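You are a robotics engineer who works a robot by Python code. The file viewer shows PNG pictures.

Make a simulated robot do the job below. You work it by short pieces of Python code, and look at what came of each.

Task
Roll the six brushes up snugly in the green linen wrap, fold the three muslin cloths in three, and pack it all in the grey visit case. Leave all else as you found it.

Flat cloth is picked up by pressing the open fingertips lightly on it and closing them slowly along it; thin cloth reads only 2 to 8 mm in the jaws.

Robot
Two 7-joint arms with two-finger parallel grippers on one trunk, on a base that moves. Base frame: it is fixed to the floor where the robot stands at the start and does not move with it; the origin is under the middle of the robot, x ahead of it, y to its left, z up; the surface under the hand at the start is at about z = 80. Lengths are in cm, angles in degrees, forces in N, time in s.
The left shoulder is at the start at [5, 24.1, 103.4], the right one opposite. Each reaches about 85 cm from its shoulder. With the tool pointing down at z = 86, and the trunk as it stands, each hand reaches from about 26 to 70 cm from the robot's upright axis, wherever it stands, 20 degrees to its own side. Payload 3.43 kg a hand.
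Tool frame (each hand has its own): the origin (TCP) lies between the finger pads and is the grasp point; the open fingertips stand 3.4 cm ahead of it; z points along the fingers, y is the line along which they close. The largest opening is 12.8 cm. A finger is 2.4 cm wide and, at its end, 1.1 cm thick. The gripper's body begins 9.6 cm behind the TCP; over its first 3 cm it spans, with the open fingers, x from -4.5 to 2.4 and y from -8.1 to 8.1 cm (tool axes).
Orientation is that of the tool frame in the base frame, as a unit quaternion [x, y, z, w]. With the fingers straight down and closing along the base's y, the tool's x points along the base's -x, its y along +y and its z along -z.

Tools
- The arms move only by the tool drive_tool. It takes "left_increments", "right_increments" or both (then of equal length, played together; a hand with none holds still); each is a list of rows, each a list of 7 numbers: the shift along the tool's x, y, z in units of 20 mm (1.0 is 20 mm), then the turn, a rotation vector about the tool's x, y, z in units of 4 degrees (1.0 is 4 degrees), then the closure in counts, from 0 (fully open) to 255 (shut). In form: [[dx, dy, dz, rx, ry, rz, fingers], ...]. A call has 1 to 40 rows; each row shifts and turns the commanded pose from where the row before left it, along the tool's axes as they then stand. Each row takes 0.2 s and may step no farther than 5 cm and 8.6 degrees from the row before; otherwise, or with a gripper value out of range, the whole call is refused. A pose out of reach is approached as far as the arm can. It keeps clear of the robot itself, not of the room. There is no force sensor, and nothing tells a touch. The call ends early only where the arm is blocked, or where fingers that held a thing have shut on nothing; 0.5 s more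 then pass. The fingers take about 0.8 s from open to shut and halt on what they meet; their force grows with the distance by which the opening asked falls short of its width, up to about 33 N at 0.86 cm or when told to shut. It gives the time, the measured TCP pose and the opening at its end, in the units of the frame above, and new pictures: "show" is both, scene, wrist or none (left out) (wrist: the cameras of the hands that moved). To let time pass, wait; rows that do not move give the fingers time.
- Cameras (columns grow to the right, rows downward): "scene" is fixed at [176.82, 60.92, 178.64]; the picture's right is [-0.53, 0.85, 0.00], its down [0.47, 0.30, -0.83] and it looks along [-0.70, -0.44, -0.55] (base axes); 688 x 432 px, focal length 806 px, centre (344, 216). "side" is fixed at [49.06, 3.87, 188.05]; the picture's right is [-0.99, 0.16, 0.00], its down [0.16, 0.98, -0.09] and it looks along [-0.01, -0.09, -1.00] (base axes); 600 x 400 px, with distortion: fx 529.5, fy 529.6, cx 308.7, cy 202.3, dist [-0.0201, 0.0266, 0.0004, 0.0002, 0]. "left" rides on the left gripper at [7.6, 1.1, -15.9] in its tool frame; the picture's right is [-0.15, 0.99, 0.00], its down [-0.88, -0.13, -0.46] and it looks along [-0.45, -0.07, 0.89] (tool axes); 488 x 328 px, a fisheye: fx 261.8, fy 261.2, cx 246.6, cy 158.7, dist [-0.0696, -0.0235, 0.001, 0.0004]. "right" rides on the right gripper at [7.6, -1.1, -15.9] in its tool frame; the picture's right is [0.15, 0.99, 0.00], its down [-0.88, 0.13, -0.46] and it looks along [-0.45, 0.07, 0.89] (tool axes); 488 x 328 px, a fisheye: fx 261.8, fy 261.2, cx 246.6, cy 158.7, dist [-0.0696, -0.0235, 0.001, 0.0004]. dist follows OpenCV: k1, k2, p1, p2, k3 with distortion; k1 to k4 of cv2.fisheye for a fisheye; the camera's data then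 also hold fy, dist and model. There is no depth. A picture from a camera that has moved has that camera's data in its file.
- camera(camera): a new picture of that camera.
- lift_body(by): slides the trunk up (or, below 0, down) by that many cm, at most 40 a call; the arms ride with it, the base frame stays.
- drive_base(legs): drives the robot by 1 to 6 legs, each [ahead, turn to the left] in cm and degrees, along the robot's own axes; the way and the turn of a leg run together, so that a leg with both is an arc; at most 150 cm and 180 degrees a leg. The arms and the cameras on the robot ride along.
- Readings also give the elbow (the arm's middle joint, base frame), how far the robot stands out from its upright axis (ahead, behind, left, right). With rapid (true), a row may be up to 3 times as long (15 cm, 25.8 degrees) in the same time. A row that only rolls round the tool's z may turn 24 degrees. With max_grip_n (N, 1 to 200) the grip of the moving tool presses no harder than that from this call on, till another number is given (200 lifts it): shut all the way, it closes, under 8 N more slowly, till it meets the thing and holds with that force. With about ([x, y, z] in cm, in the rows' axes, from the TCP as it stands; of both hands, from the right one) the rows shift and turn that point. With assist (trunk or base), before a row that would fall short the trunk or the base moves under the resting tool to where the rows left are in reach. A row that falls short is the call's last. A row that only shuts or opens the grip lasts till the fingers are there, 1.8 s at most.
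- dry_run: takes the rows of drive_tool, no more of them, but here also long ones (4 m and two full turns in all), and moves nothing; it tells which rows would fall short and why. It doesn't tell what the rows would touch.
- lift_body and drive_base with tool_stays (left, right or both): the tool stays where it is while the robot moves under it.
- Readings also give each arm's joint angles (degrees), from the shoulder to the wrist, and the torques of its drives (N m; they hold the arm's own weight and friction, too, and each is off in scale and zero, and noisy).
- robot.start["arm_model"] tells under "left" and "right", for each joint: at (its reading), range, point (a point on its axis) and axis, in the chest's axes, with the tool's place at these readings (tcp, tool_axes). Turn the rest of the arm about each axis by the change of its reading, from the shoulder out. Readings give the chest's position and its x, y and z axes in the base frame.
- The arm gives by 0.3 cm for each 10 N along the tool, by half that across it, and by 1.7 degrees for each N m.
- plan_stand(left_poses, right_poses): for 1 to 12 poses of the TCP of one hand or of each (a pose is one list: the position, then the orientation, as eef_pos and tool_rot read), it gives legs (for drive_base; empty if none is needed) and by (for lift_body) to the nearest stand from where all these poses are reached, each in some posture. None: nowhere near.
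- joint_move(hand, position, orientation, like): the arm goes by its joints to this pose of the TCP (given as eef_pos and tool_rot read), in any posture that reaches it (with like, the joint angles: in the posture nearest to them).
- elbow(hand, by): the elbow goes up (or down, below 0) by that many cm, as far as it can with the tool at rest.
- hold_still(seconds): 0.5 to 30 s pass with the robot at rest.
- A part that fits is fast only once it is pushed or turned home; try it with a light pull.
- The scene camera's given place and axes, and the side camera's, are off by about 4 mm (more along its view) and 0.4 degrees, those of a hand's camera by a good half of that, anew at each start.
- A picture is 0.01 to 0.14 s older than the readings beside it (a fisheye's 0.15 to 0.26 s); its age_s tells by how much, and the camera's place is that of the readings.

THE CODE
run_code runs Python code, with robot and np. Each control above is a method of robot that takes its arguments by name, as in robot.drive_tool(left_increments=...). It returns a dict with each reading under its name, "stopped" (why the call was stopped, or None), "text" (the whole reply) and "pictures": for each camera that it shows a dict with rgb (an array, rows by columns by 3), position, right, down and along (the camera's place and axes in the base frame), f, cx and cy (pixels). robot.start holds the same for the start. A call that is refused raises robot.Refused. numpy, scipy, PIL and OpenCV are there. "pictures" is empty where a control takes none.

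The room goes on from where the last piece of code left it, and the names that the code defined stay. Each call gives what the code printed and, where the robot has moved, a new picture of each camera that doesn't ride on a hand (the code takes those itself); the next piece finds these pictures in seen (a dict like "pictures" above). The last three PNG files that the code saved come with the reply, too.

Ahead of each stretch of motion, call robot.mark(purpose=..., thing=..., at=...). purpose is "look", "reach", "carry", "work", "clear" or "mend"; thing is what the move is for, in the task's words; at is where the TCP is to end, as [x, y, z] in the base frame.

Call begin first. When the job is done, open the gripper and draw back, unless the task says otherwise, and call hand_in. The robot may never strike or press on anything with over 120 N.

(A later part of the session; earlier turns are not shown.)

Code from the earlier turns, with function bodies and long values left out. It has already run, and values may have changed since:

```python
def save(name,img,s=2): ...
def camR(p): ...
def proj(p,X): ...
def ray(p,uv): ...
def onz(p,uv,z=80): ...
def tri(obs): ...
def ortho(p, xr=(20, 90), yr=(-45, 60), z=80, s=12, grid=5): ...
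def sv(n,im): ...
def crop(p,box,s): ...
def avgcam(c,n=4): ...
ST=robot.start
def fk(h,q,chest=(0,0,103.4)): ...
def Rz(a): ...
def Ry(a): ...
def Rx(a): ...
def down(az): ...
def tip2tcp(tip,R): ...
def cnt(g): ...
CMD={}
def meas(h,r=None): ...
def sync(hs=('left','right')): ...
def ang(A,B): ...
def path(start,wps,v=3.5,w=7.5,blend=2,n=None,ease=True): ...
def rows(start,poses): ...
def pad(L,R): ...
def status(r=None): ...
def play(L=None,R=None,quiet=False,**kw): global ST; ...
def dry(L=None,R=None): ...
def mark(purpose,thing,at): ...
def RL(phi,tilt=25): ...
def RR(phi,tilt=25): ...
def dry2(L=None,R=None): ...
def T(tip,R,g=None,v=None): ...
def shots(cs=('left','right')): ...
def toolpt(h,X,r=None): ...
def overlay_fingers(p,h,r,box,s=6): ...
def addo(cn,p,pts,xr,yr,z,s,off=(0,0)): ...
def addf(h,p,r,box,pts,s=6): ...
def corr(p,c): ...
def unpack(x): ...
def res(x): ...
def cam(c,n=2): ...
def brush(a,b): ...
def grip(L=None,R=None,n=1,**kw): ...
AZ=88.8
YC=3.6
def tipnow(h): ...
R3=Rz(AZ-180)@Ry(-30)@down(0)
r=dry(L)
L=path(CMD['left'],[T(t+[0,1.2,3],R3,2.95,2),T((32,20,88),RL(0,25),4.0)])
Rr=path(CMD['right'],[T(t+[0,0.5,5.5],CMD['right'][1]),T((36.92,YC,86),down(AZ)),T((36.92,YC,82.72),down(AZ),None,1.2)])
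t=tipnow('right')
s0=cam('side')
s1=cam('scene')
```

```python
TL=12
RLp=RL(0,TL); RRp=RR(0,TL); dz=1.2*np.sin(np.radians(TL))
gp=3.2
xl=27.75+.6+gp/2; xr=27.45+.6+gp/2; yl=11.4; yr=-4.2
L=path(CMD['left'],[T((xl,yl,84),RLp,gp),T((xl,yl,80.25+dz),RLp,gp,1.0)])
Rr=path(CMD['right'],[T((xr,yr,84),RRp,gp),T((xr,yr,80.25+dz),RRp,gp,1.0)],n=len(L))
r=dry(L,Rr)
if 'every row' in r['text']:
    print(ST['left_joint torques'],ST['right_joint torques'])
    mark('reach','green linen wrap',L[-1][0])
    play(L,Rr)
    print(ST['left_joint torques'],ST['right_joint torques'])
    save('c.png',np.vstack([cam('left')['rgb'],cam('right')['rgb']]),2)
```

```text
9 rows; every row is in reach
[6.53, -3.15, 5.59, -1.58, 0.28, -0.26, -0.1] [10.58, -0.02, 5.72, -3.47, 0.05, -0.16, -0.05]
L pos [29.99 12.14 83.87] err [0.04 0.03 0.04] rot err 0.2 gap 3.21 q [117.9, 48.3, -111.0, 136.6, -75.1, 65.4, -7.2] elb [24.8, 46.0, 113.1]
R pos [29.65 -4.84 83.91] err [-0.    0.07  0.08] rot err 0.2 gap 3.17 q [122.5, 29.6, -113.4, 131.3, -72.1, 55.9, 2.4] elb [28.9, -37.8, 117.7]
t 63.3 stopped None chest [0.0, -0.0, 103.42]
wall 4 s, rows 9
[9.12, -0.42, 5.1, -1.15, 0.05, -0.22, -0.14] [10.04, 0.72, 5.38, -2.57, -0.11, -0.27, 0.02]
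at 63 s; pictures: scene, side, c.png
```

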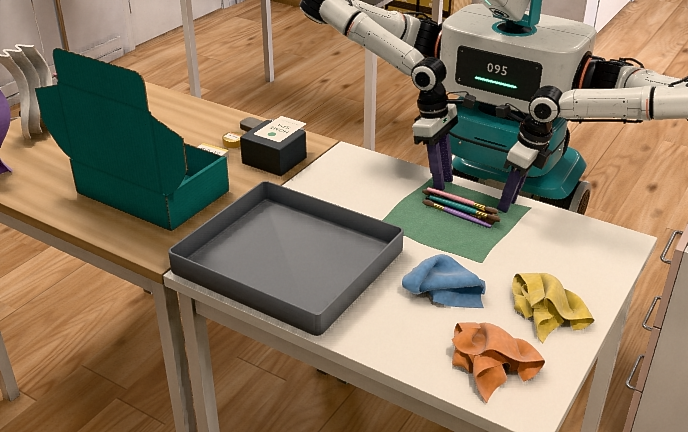

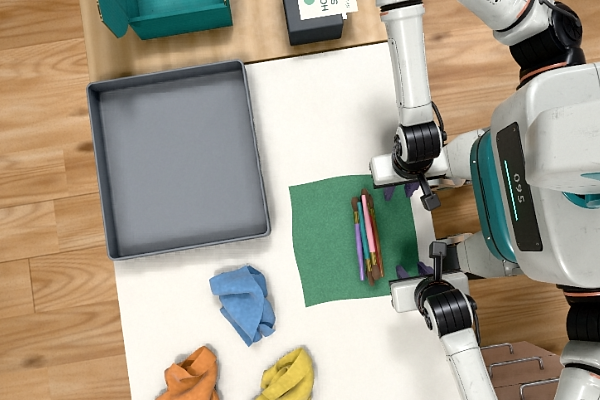

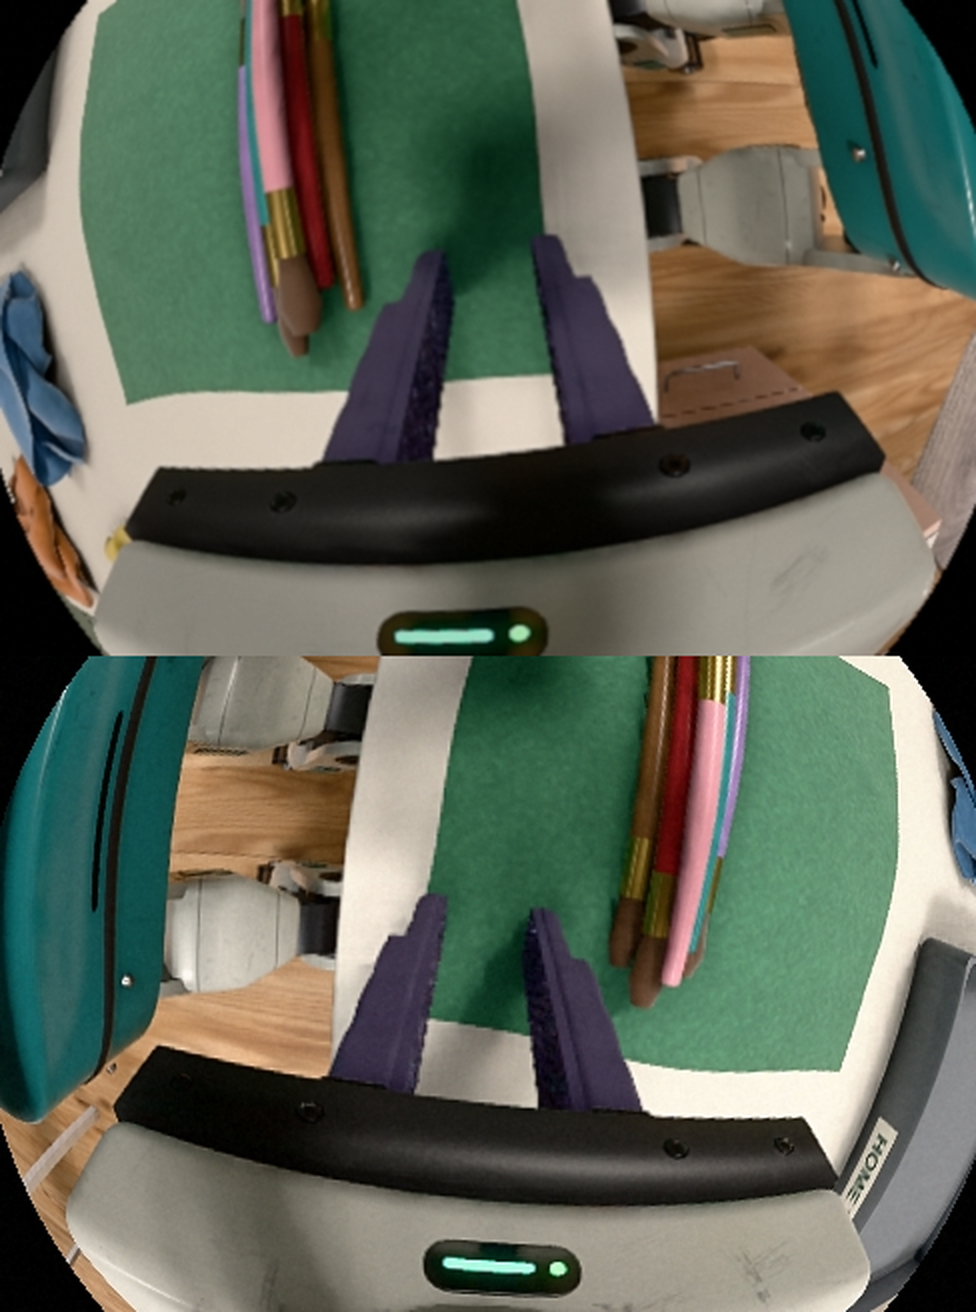

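```python
def shift(L=None,R=None,gL=None,gR=None,n=1,**kw):
    def f(h,d,g):
        if d is None: return None
        p,Rm,g0=CMD[h]; g=g0 if g is None else g
        return [(p+np.asarray(d,float)*(i+1)/n,Rm,g0+(g-g0)*(i+1)/n) for i in range(n)]
    return play(f('left',L,gL),f('right',R,gR),**kw)
def lowz(h):
    p,R=meas(h); g=ST[h+'_finger_gap']/2
    return [round(min((p+R@[sx*1.2,sy*(g+k),3.4])[2] for sx in(1,-1) for k in(0,1.1)),2) for sy in(1,-1)]
shift([0,0,-.3],[0,0,-.3],n=2)
print(lowz('left'),lowz('right'))
print(ST['left_joint torques'],ST['right_joint torques'])
```

```text
L pos [29.96 12.09 83.69] err [ 0.01 -0.02  0.16] rot err 0.2 gap 3.21 q [117.7, 48.2, -111.1, 136.7, -75.6, 65.2, -6.9] elb [24.9, 46.0, 113.0]
R pos [29.63 -4.83 83.66] err [-0.02  0.08  0.13] rot err 0.2 gap 3.17 q [122.2, 29.4, -113.7, 131.3, -72.6, 55.6, 2.6] elb [29.0, -37.8, 117.6]
t 64.0 stopped None chest [-0.01, -0.0, 103.43]
wall 5 s, rows 2
[np.float64(80.12), np.float64(80.11)] [np.float64(80.08), np.float64(80.09)]
[7.94, -1.27, 4.03, -0.99, -0.04, -0.05, -0.19] [9.97, 0.0, 5.21, -2.66, -0.01, -0.11, -0.03]
at 64 s; pictures: scene, side
```

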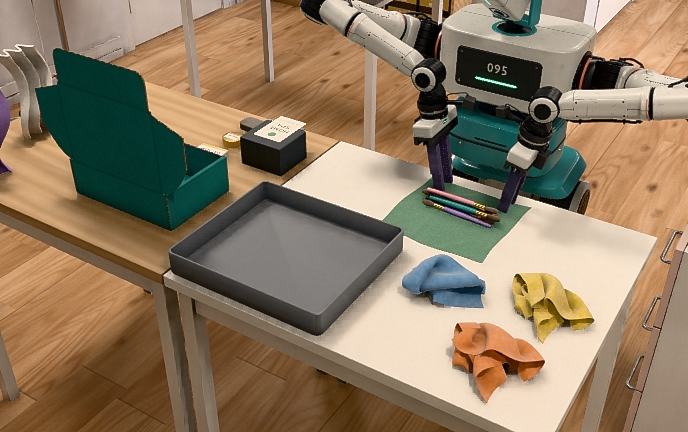

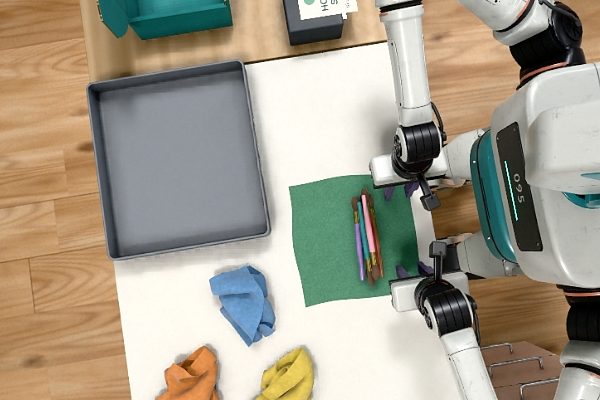

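```python
mark('work','green linen wrap',CMD['left'][0]+[1.4,0,0])
def pinch_rows(h,d,dz=0,g1=1.3,n=5,shut=4):
    "close from the present gap to g1, then shut; the tool shifts by d in all"
    p,Rm,g0=CMD[h]; d=np.asarray(d,float); out=[]
    p=p+[0,0,dz]; out.append((p,Rm,g0-(g0-g1)/n))
    f=(g0-g1)/(g0-.3)
    for i in range(1,n+1): out.append((p+d*f*i/n,Rm,g0-(g0-g1)*(i+1)/n if i<n else 0))
    out.append((p+d,Rm,0))
    return out+[(p+d,Rm,0)]*shut
play(pinch_rows('left',[1.4,0,0],-.02),pinch_rows('right',[1.4,0,0],-.12),max_grip_n=15)
print(lowz('left'),lowz('right'))
save('c.png',np.vstack([cam('left')['rgb'],cam('right')['rgb']]),2)
s1=cam('scene'); sv('a.png',crop(s1,(380,165,540,270),7))
```

```text
L pos [31.32 12.04 83.7 ] err [-0.03 -0.07  0.19] rot err 0.1 gap 0.57 q [116.9, 47.5, -110.9, 134.1, -75.5, 65.6, -8.9] elb [25.2, 45.7, 112.9]
R pos [31.04 -4.81 83.65] err [-0.01  0.1   0.24] rot err 0.2 gap 0.19 q [121.2, 29.7, -113.7, 128.8, -72.2, 56.4, 0.2] elb [29.2, -37.9, 117.2]
t 66.6 stopped None chest [-0.03, -0.0, 103.42]
wall 20 s, rows 11
[np.float64(80.12), np.float64(80.13)] [np.float64(80.07), np.float64(80.08)]
at 67 s; pictures: scene, side, c.png, a.png
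```

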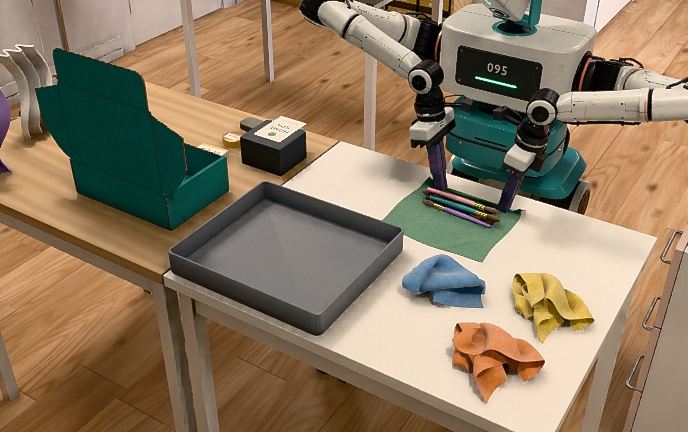

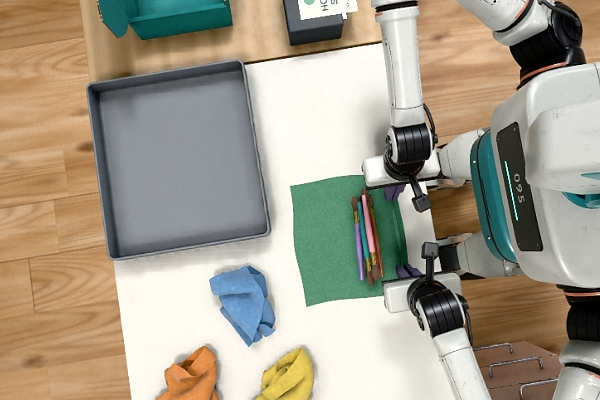

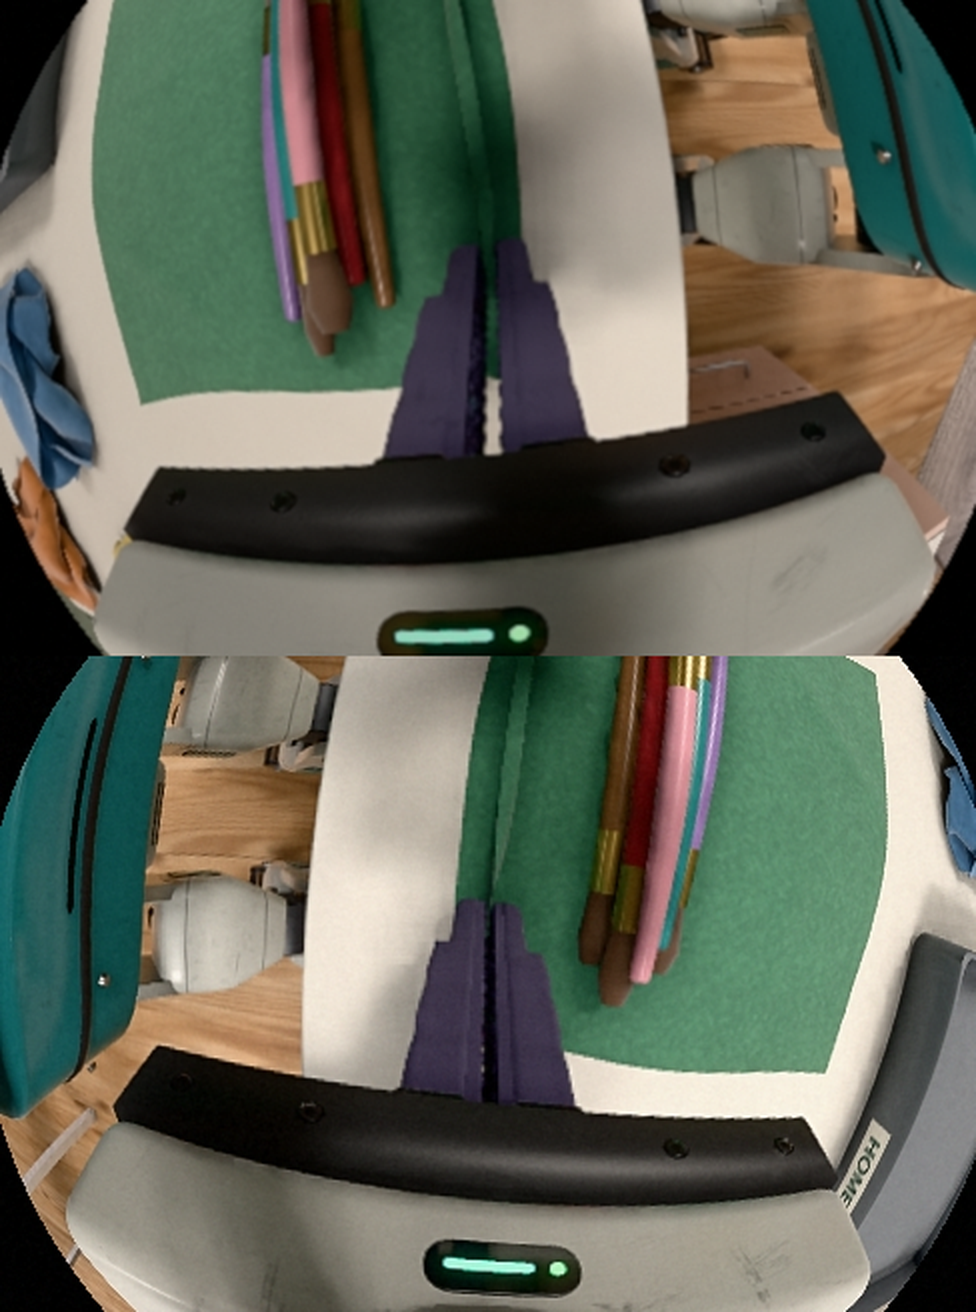

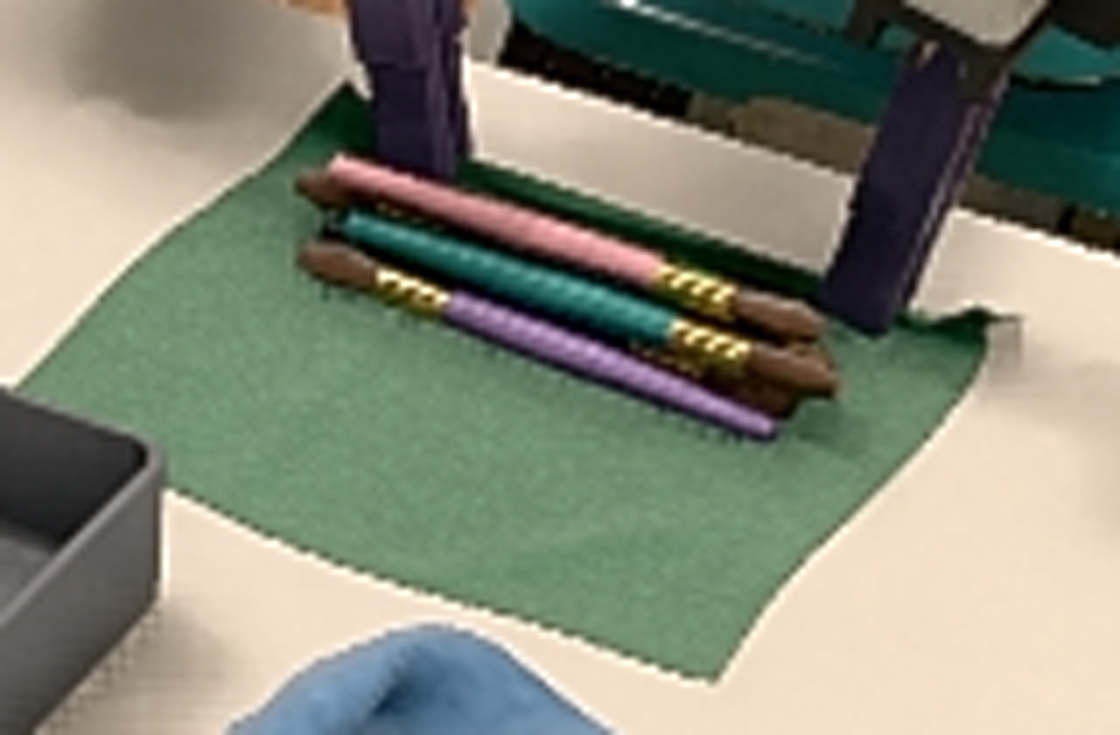

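```python
def both(wp,yl,yr,dxr=0,tl=TL,**kw):
    "wp: (x,z,phi,gap,[v]) for both fingertips"
    L=path(CMD['left'],[T((w[0],yl,w[1]),RL(w[2],tl),*w[3:]) for w in wp],**kw)
    R=path(CMD['right'],[T((w[0]+dxr,yr,w[1]),RR(w[2],tl),*w[3:]) for w in wp],n=len(L),**kw)
    return L,R
L,Rr=both([(32.0,82.6,0,0),(33.6,84.2,0,0),(35.4,84.6,0,0)],yl,yr,dxr=-.15,v=.9,blend=1)
mark('work','green linen wrap',L[-1][0])
play(L,Rr)
def look(box=(380,165,540,270),s=7,o=None,hands=('left','right')):
    global PS
    PS={c:cam(c) for c in ('scene','side')+tuple(hands)}
    a=crop(PS['scene'],box,s); sv('a.png',a)
    if o: sv('b.png',ortho(PS['side'],**o))
    if hands: save('c.png',np.vstack([PS[h]['rgb'] for h in hands]),2 if len(hands)>1 else 2.5)
OW=dict(xr=(24,56),yr=(-14,20),z=82,s=25)
look(o=OW)
```

```text
L pos [35.4  12.1  87.97] err [-0.   -0.01  0.04] rot err 0.1 gap 0.59 q [119.4, 46.1, -107.2, 124.2, -67.4, 71.3, -17.1] elb [25.2, 45.1, 114.2]
R pos [35.23 -4.84 88.04] err [-0.02  0.07  0.11] rot err 0.3 gap 0.19 q [121.9, 30.9, -109.0, 119.1, -64.3, 64.4, -9.9] elb [28.7, -38.4, 117.5]
t 69.0 stopped None chest [0.0, -0.0, 103.45]
wall 16 s, rows 9
at 69 s; pictures: scene, side, a.png, b.png, c.png
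```

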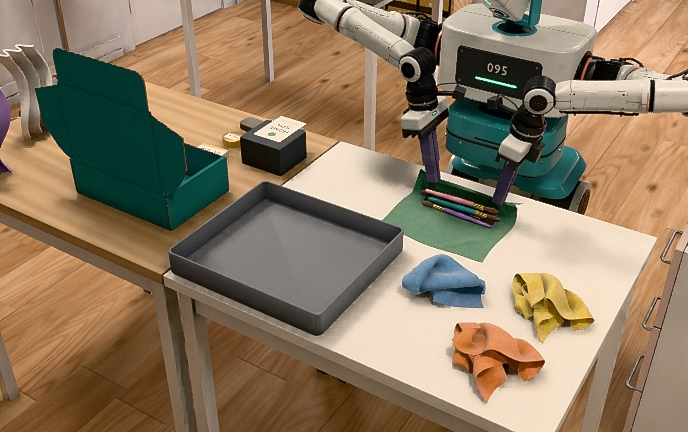

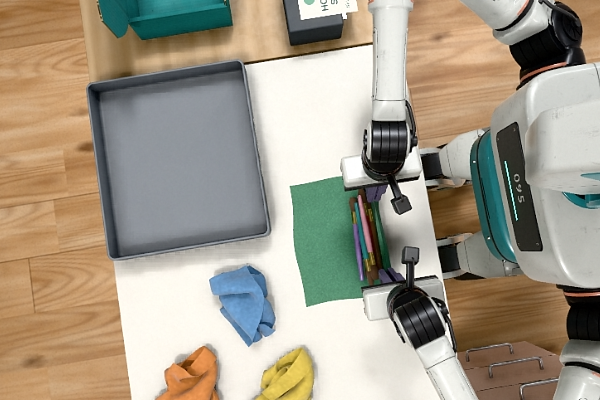

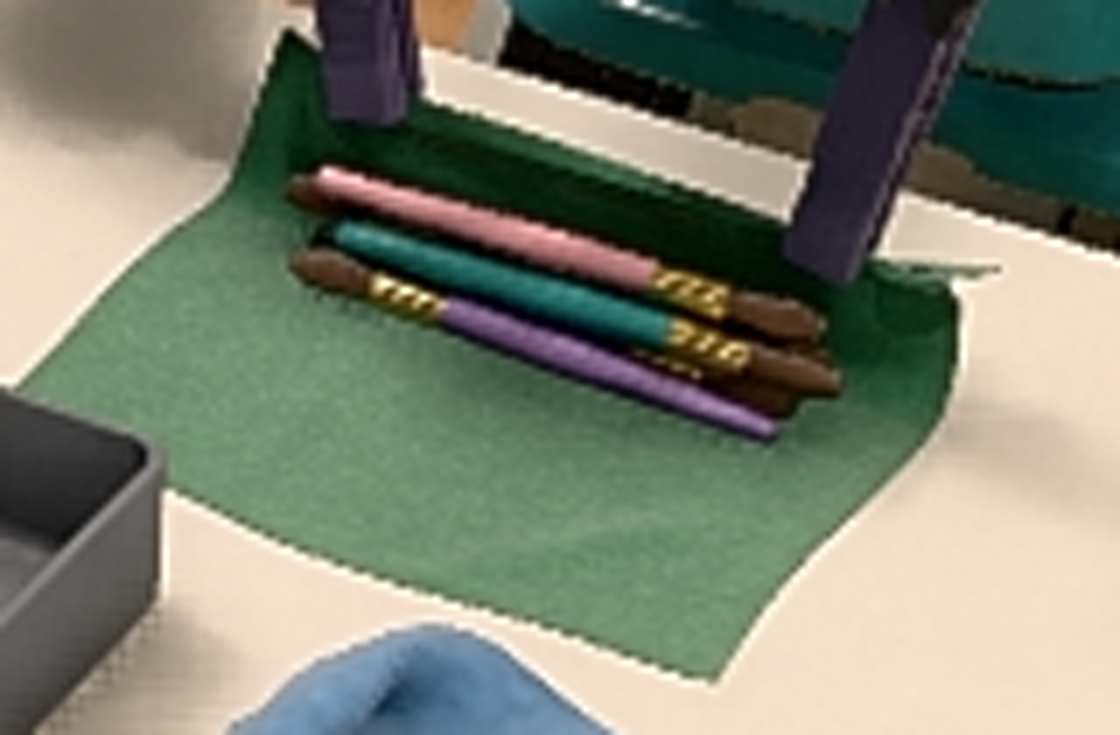

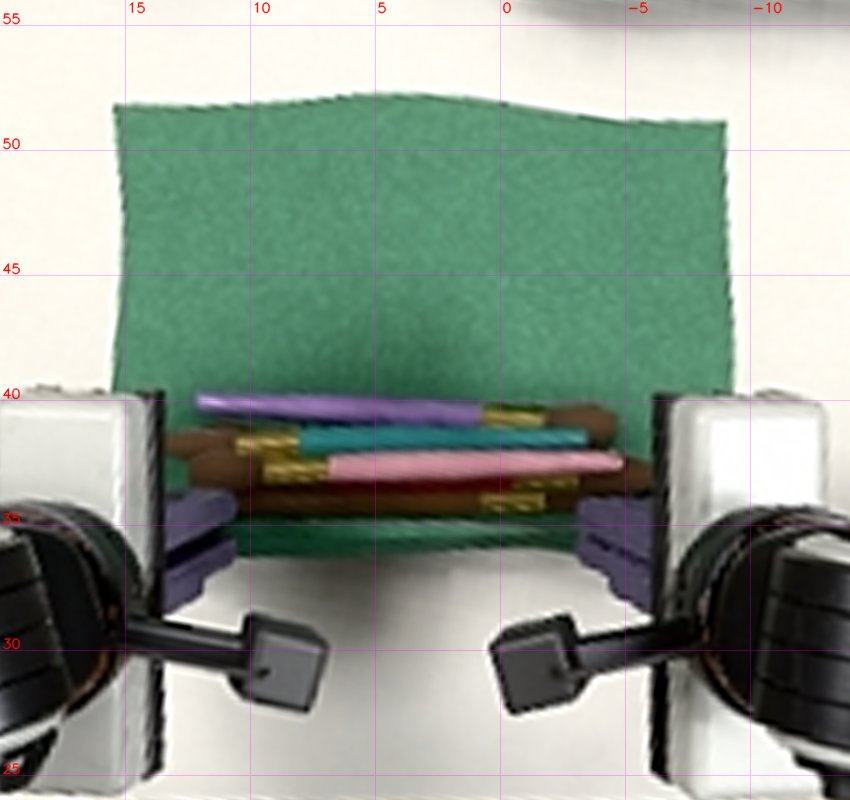

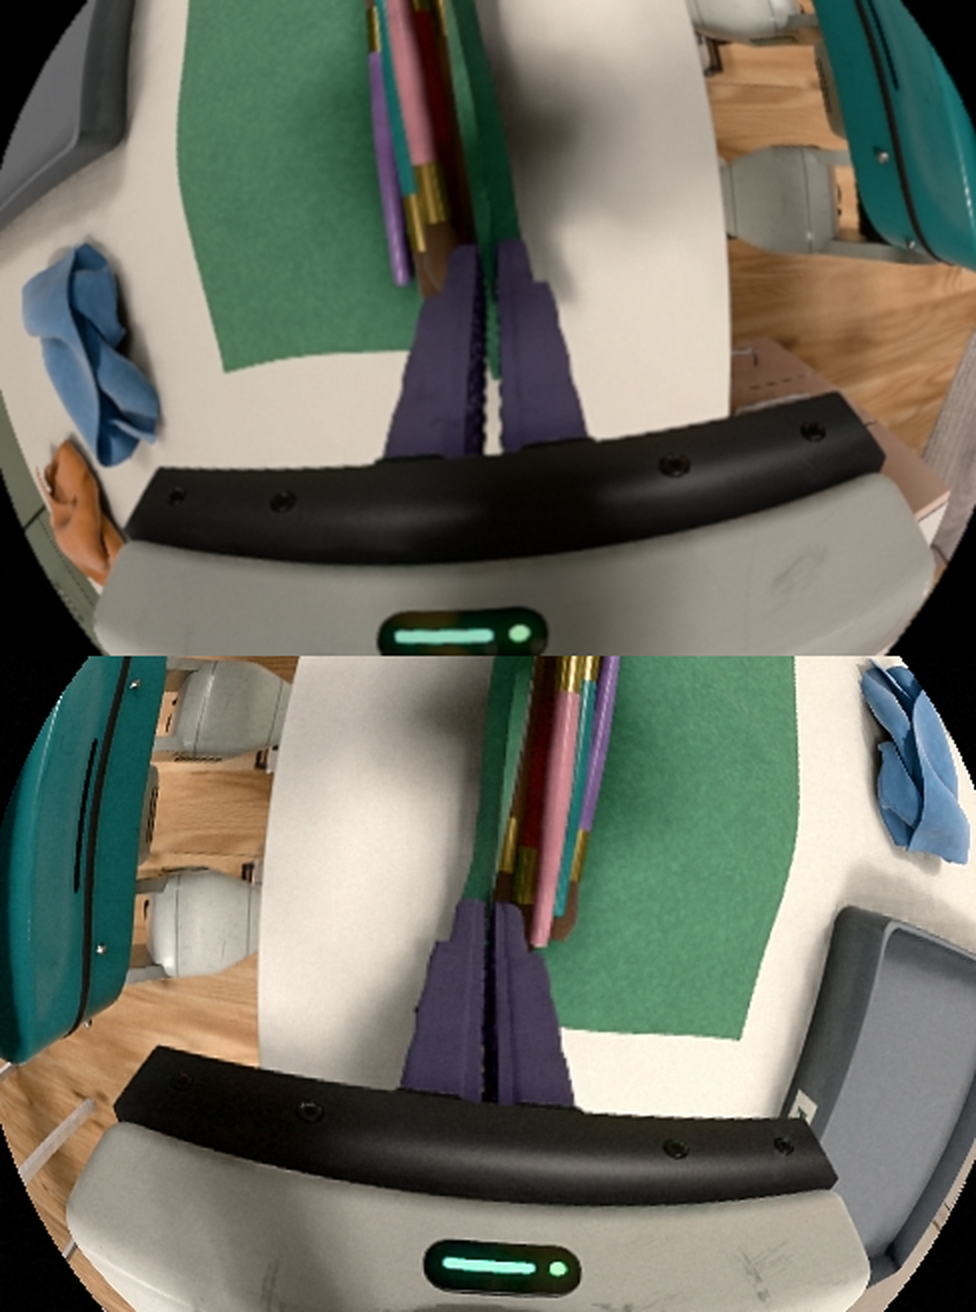

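```python
L,Rr=both([(36.9,84.7,14,0),(38.3,84.3,35,0)],yl,yr,dxr=.1,v=.6,w=4,blend=1)
r=dry(L,Rr)
if 'every row' in r['text']:
    mark('work','green linen wrap',L[-1][0])
    play(L,Rr)
    look(o=OW)
```

```text
11 rows; every row is in reach
L pos [40.12 12.03 87.12] err [-0.09 -0.08  0.1 ] rot err 0.3 gap 0.57 q [104.1, 29.7, -107.4, 80.8, -42.1, 96.2, -38.6] elb [32.2, 37.8, 109.7]
R pos [40.22 -4.88 87.18] err [-0.09  0.03  0.16] rot err 0.3 gap 0.19 q [103.8, 19.4, -106.9, 76.1, -39.4, 92.4, -34.3] elb [34.1, -32.6, 110.0]
t 71.6 stopped None chest [-0.01, -0.0, 103.46]
wall 25 s, rows 11
at 72 s; pictures: scene, side, a.png, b.png, c.png
```

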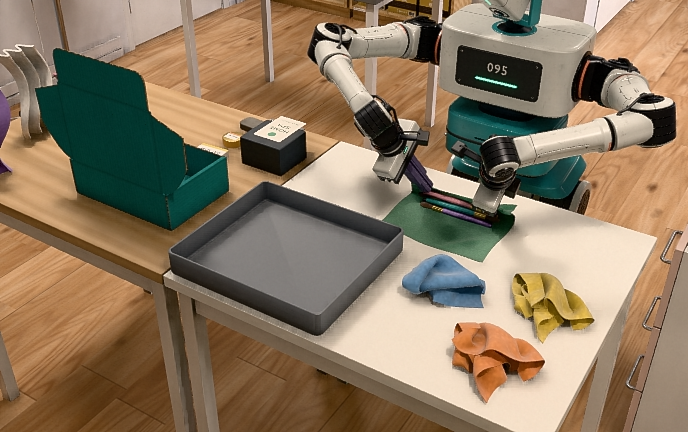

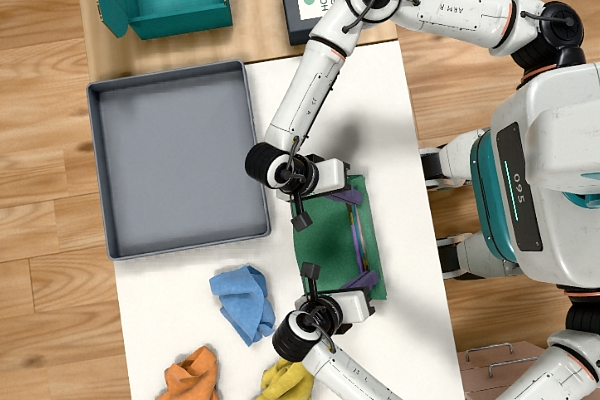

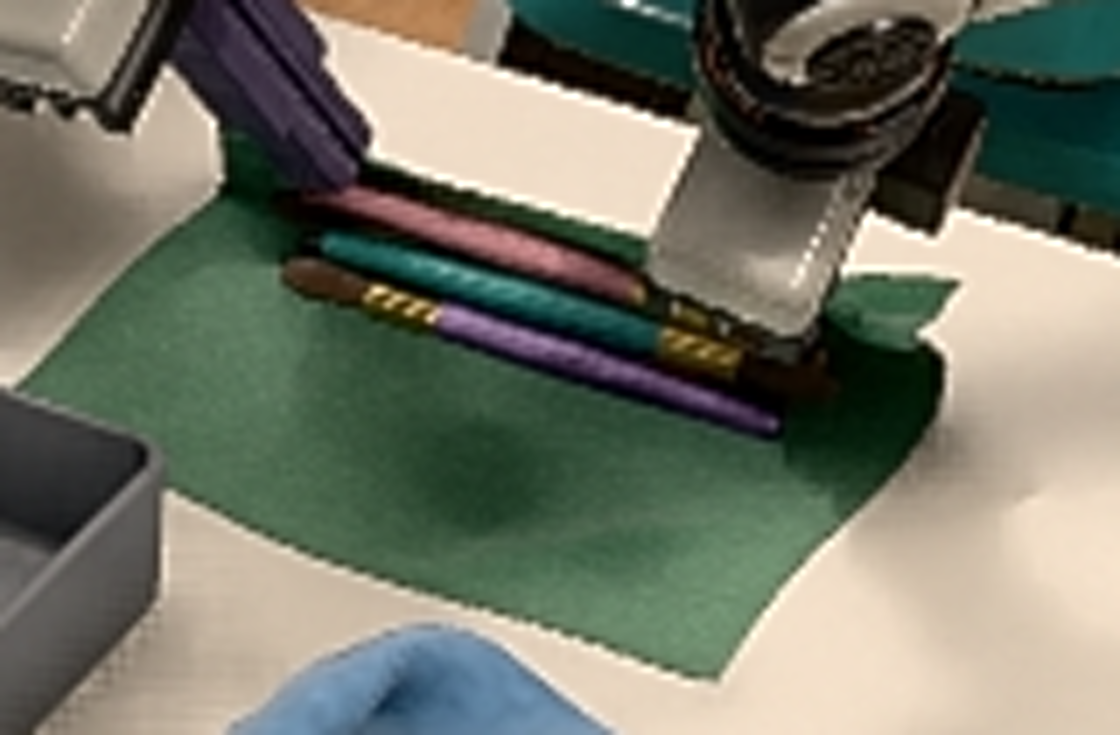

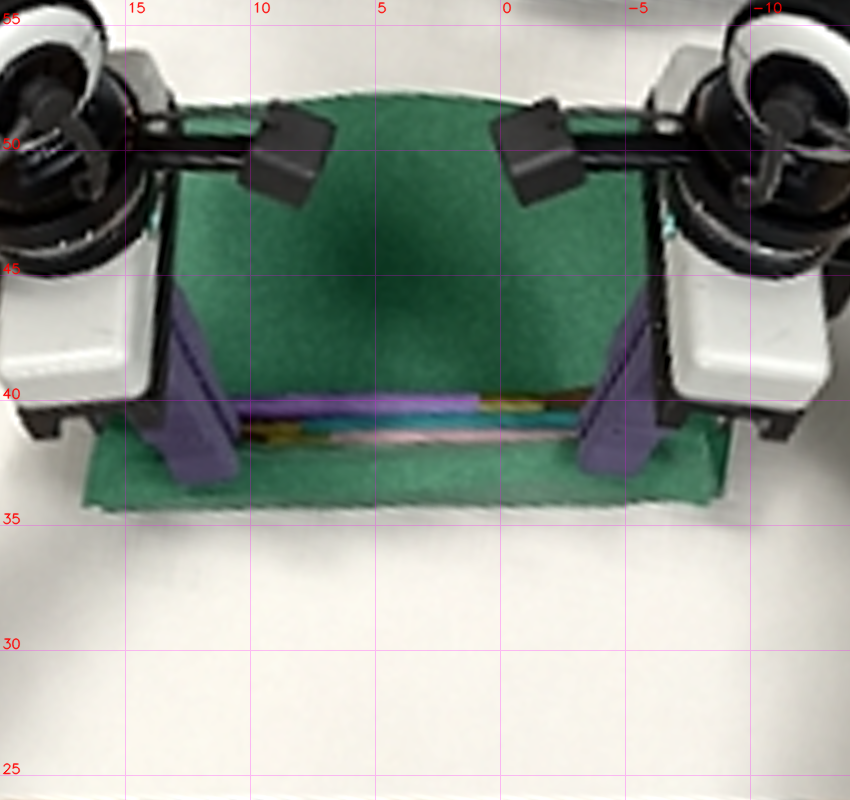

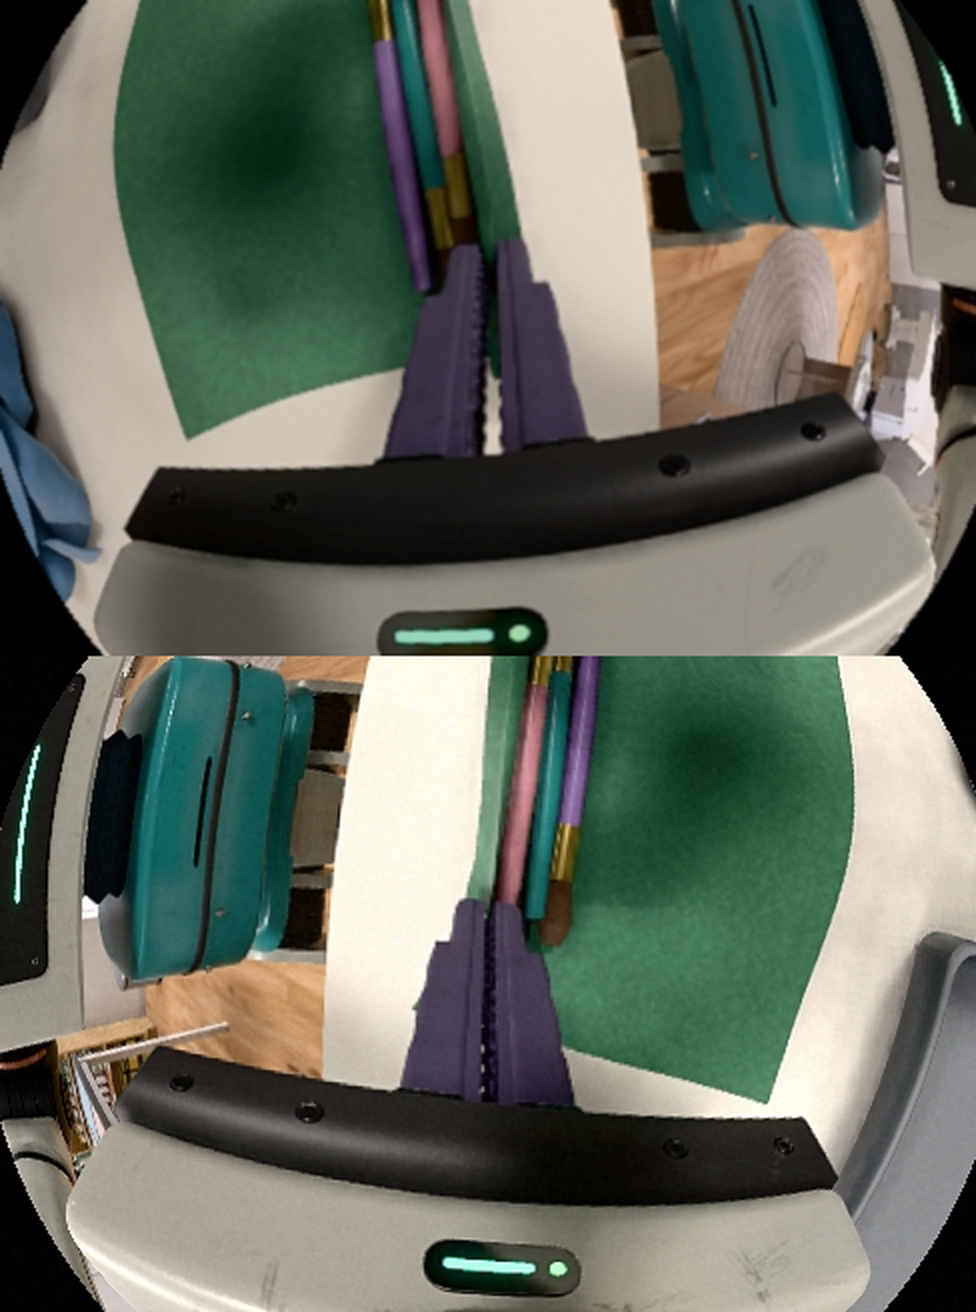

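```python
u=np.array([np.cos(np.radians(35)),0,-np.sin(np.radians(35))]); nrm=np.array([np.sin(np.radians(35)),0,np.cos(np.radians(35))])
def open_rows(h,g,d,n=4):
    p,Rm,g0=CMD[h]; d=np.asarray(d,float)
    return [(p+d*i/n,Rm,max(1.3,min(g,g*(i+1)/n))) for i in range(n+1)]
mark('work','green linen wrap',CMD['left'][0]+u*1.5+nrm*.45)
play(open_rows('left',3.4,u*1.45+nrm*.45),open_rows('right',3.4,u*1.55+nrm*.45))
look(o=OW)
```

```text
L pos [41.61 12.08 86.62] err [-0.04 -0.03  0.06] rot err 0.1 gap 3.36 q [102.9, 27.9, -107.3, 76.3, -42.7, 97.6, -40.6] elb [32.7, 36.9, 109.2]
R pos [41.8  -4.89 86.58] err [-0.04  0.02  0.08] rot err 0.4 gap 3.38 q [102.3, 17.6, -106.9, 71.0, -40.0, 94.2, -36.8] elb [34.6, -31.7, 109.3]
t 73.5 stopped None chest [0.0, -0.0, 103.46]
wall 24 s, rows 5
at 74 s; pictures: scene, side, a.png, b.png, c.png
```

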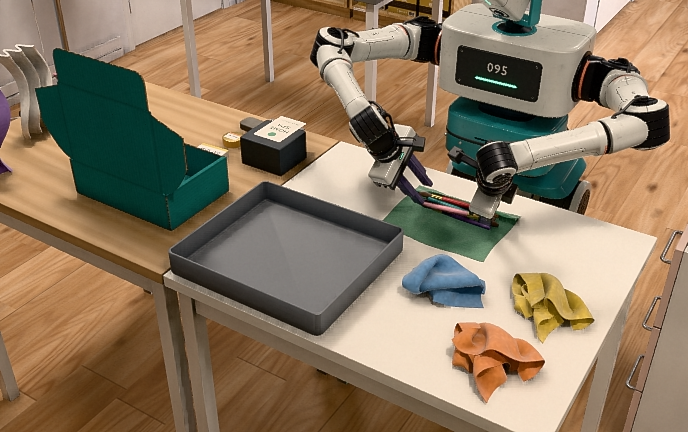

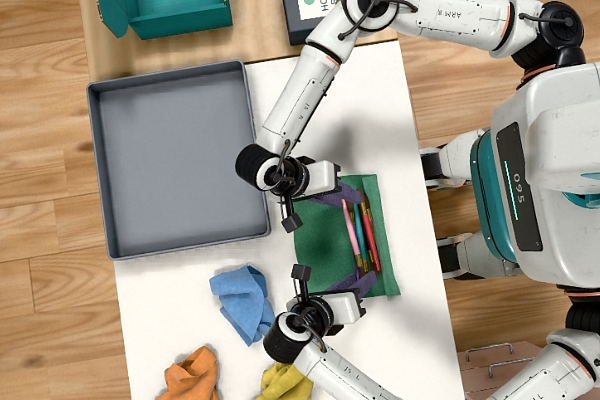

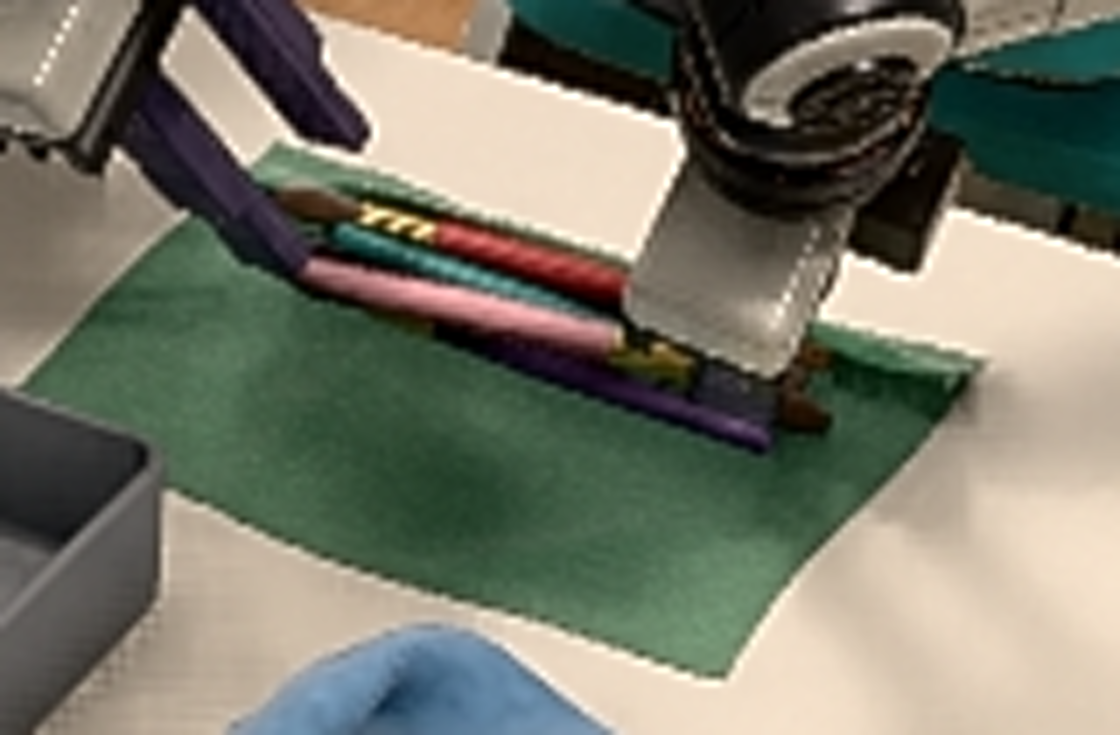

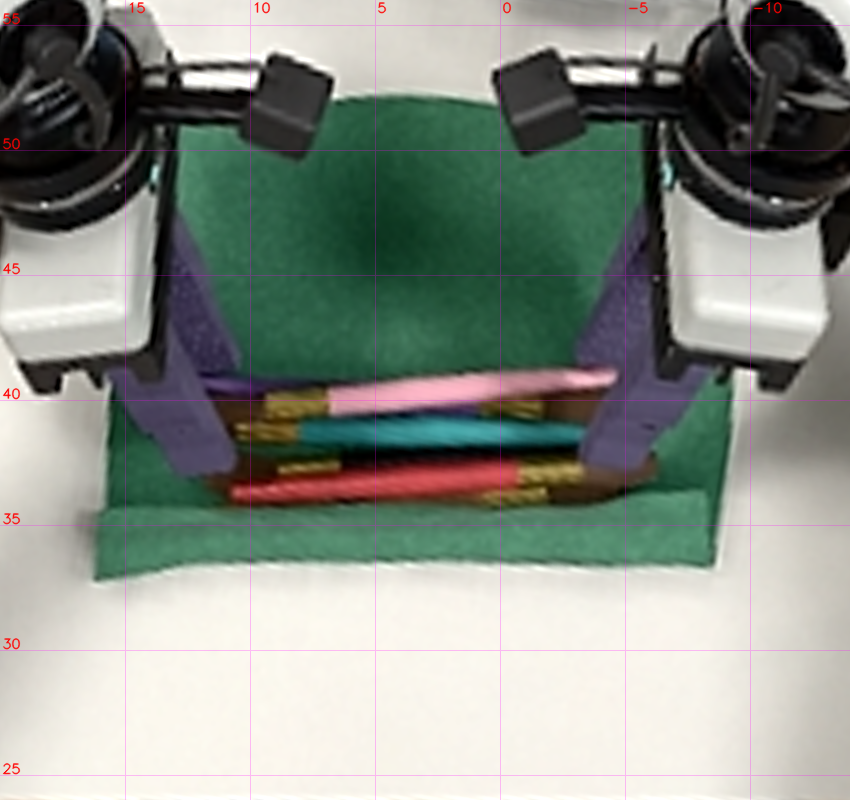

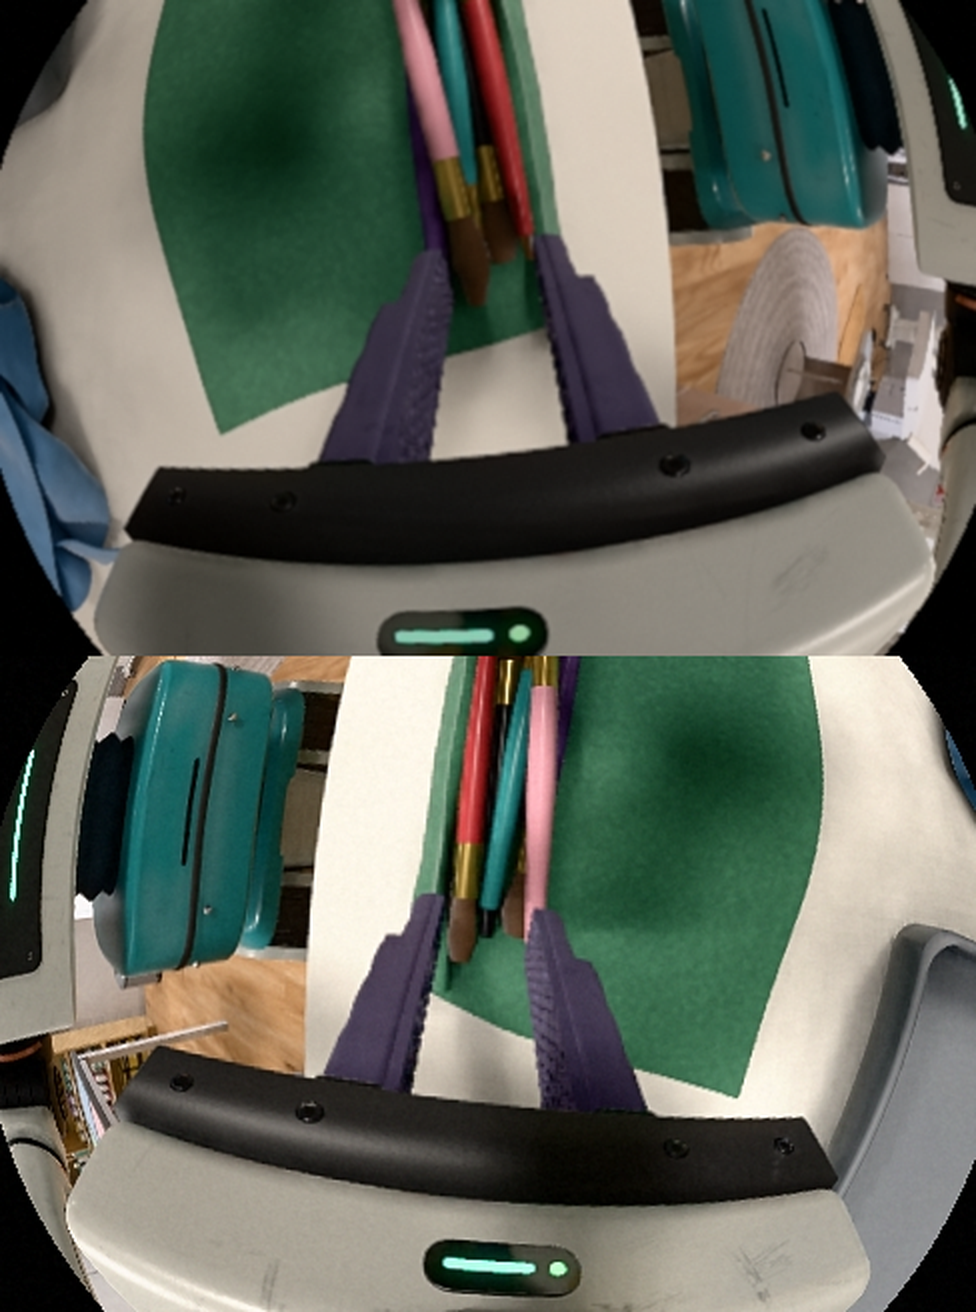

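```python
PS={c:cam(c,4) for c in ('scene','side','left','right')}
def gam(im,g=.7): return (255*(im/255.)**g).astype(np.uint8)
sv('a.png',np.vstack([gam(crop(PS['scene'],(470,190,535,245),14)),gam(crop(PS['scene'],(395,165,460,215),14))]))
sv('b.png',gam(crop(PS['side'],(330,165,410,305),9)))
sv('c.png',np.hstack([gam(crop(PS['left'],(190,0,310,190),5)),gam(crop(PS['right'],(190,0,310,190),5))]))
```

```text
at 74 s; pictures: a.png, b.png, c.png
```

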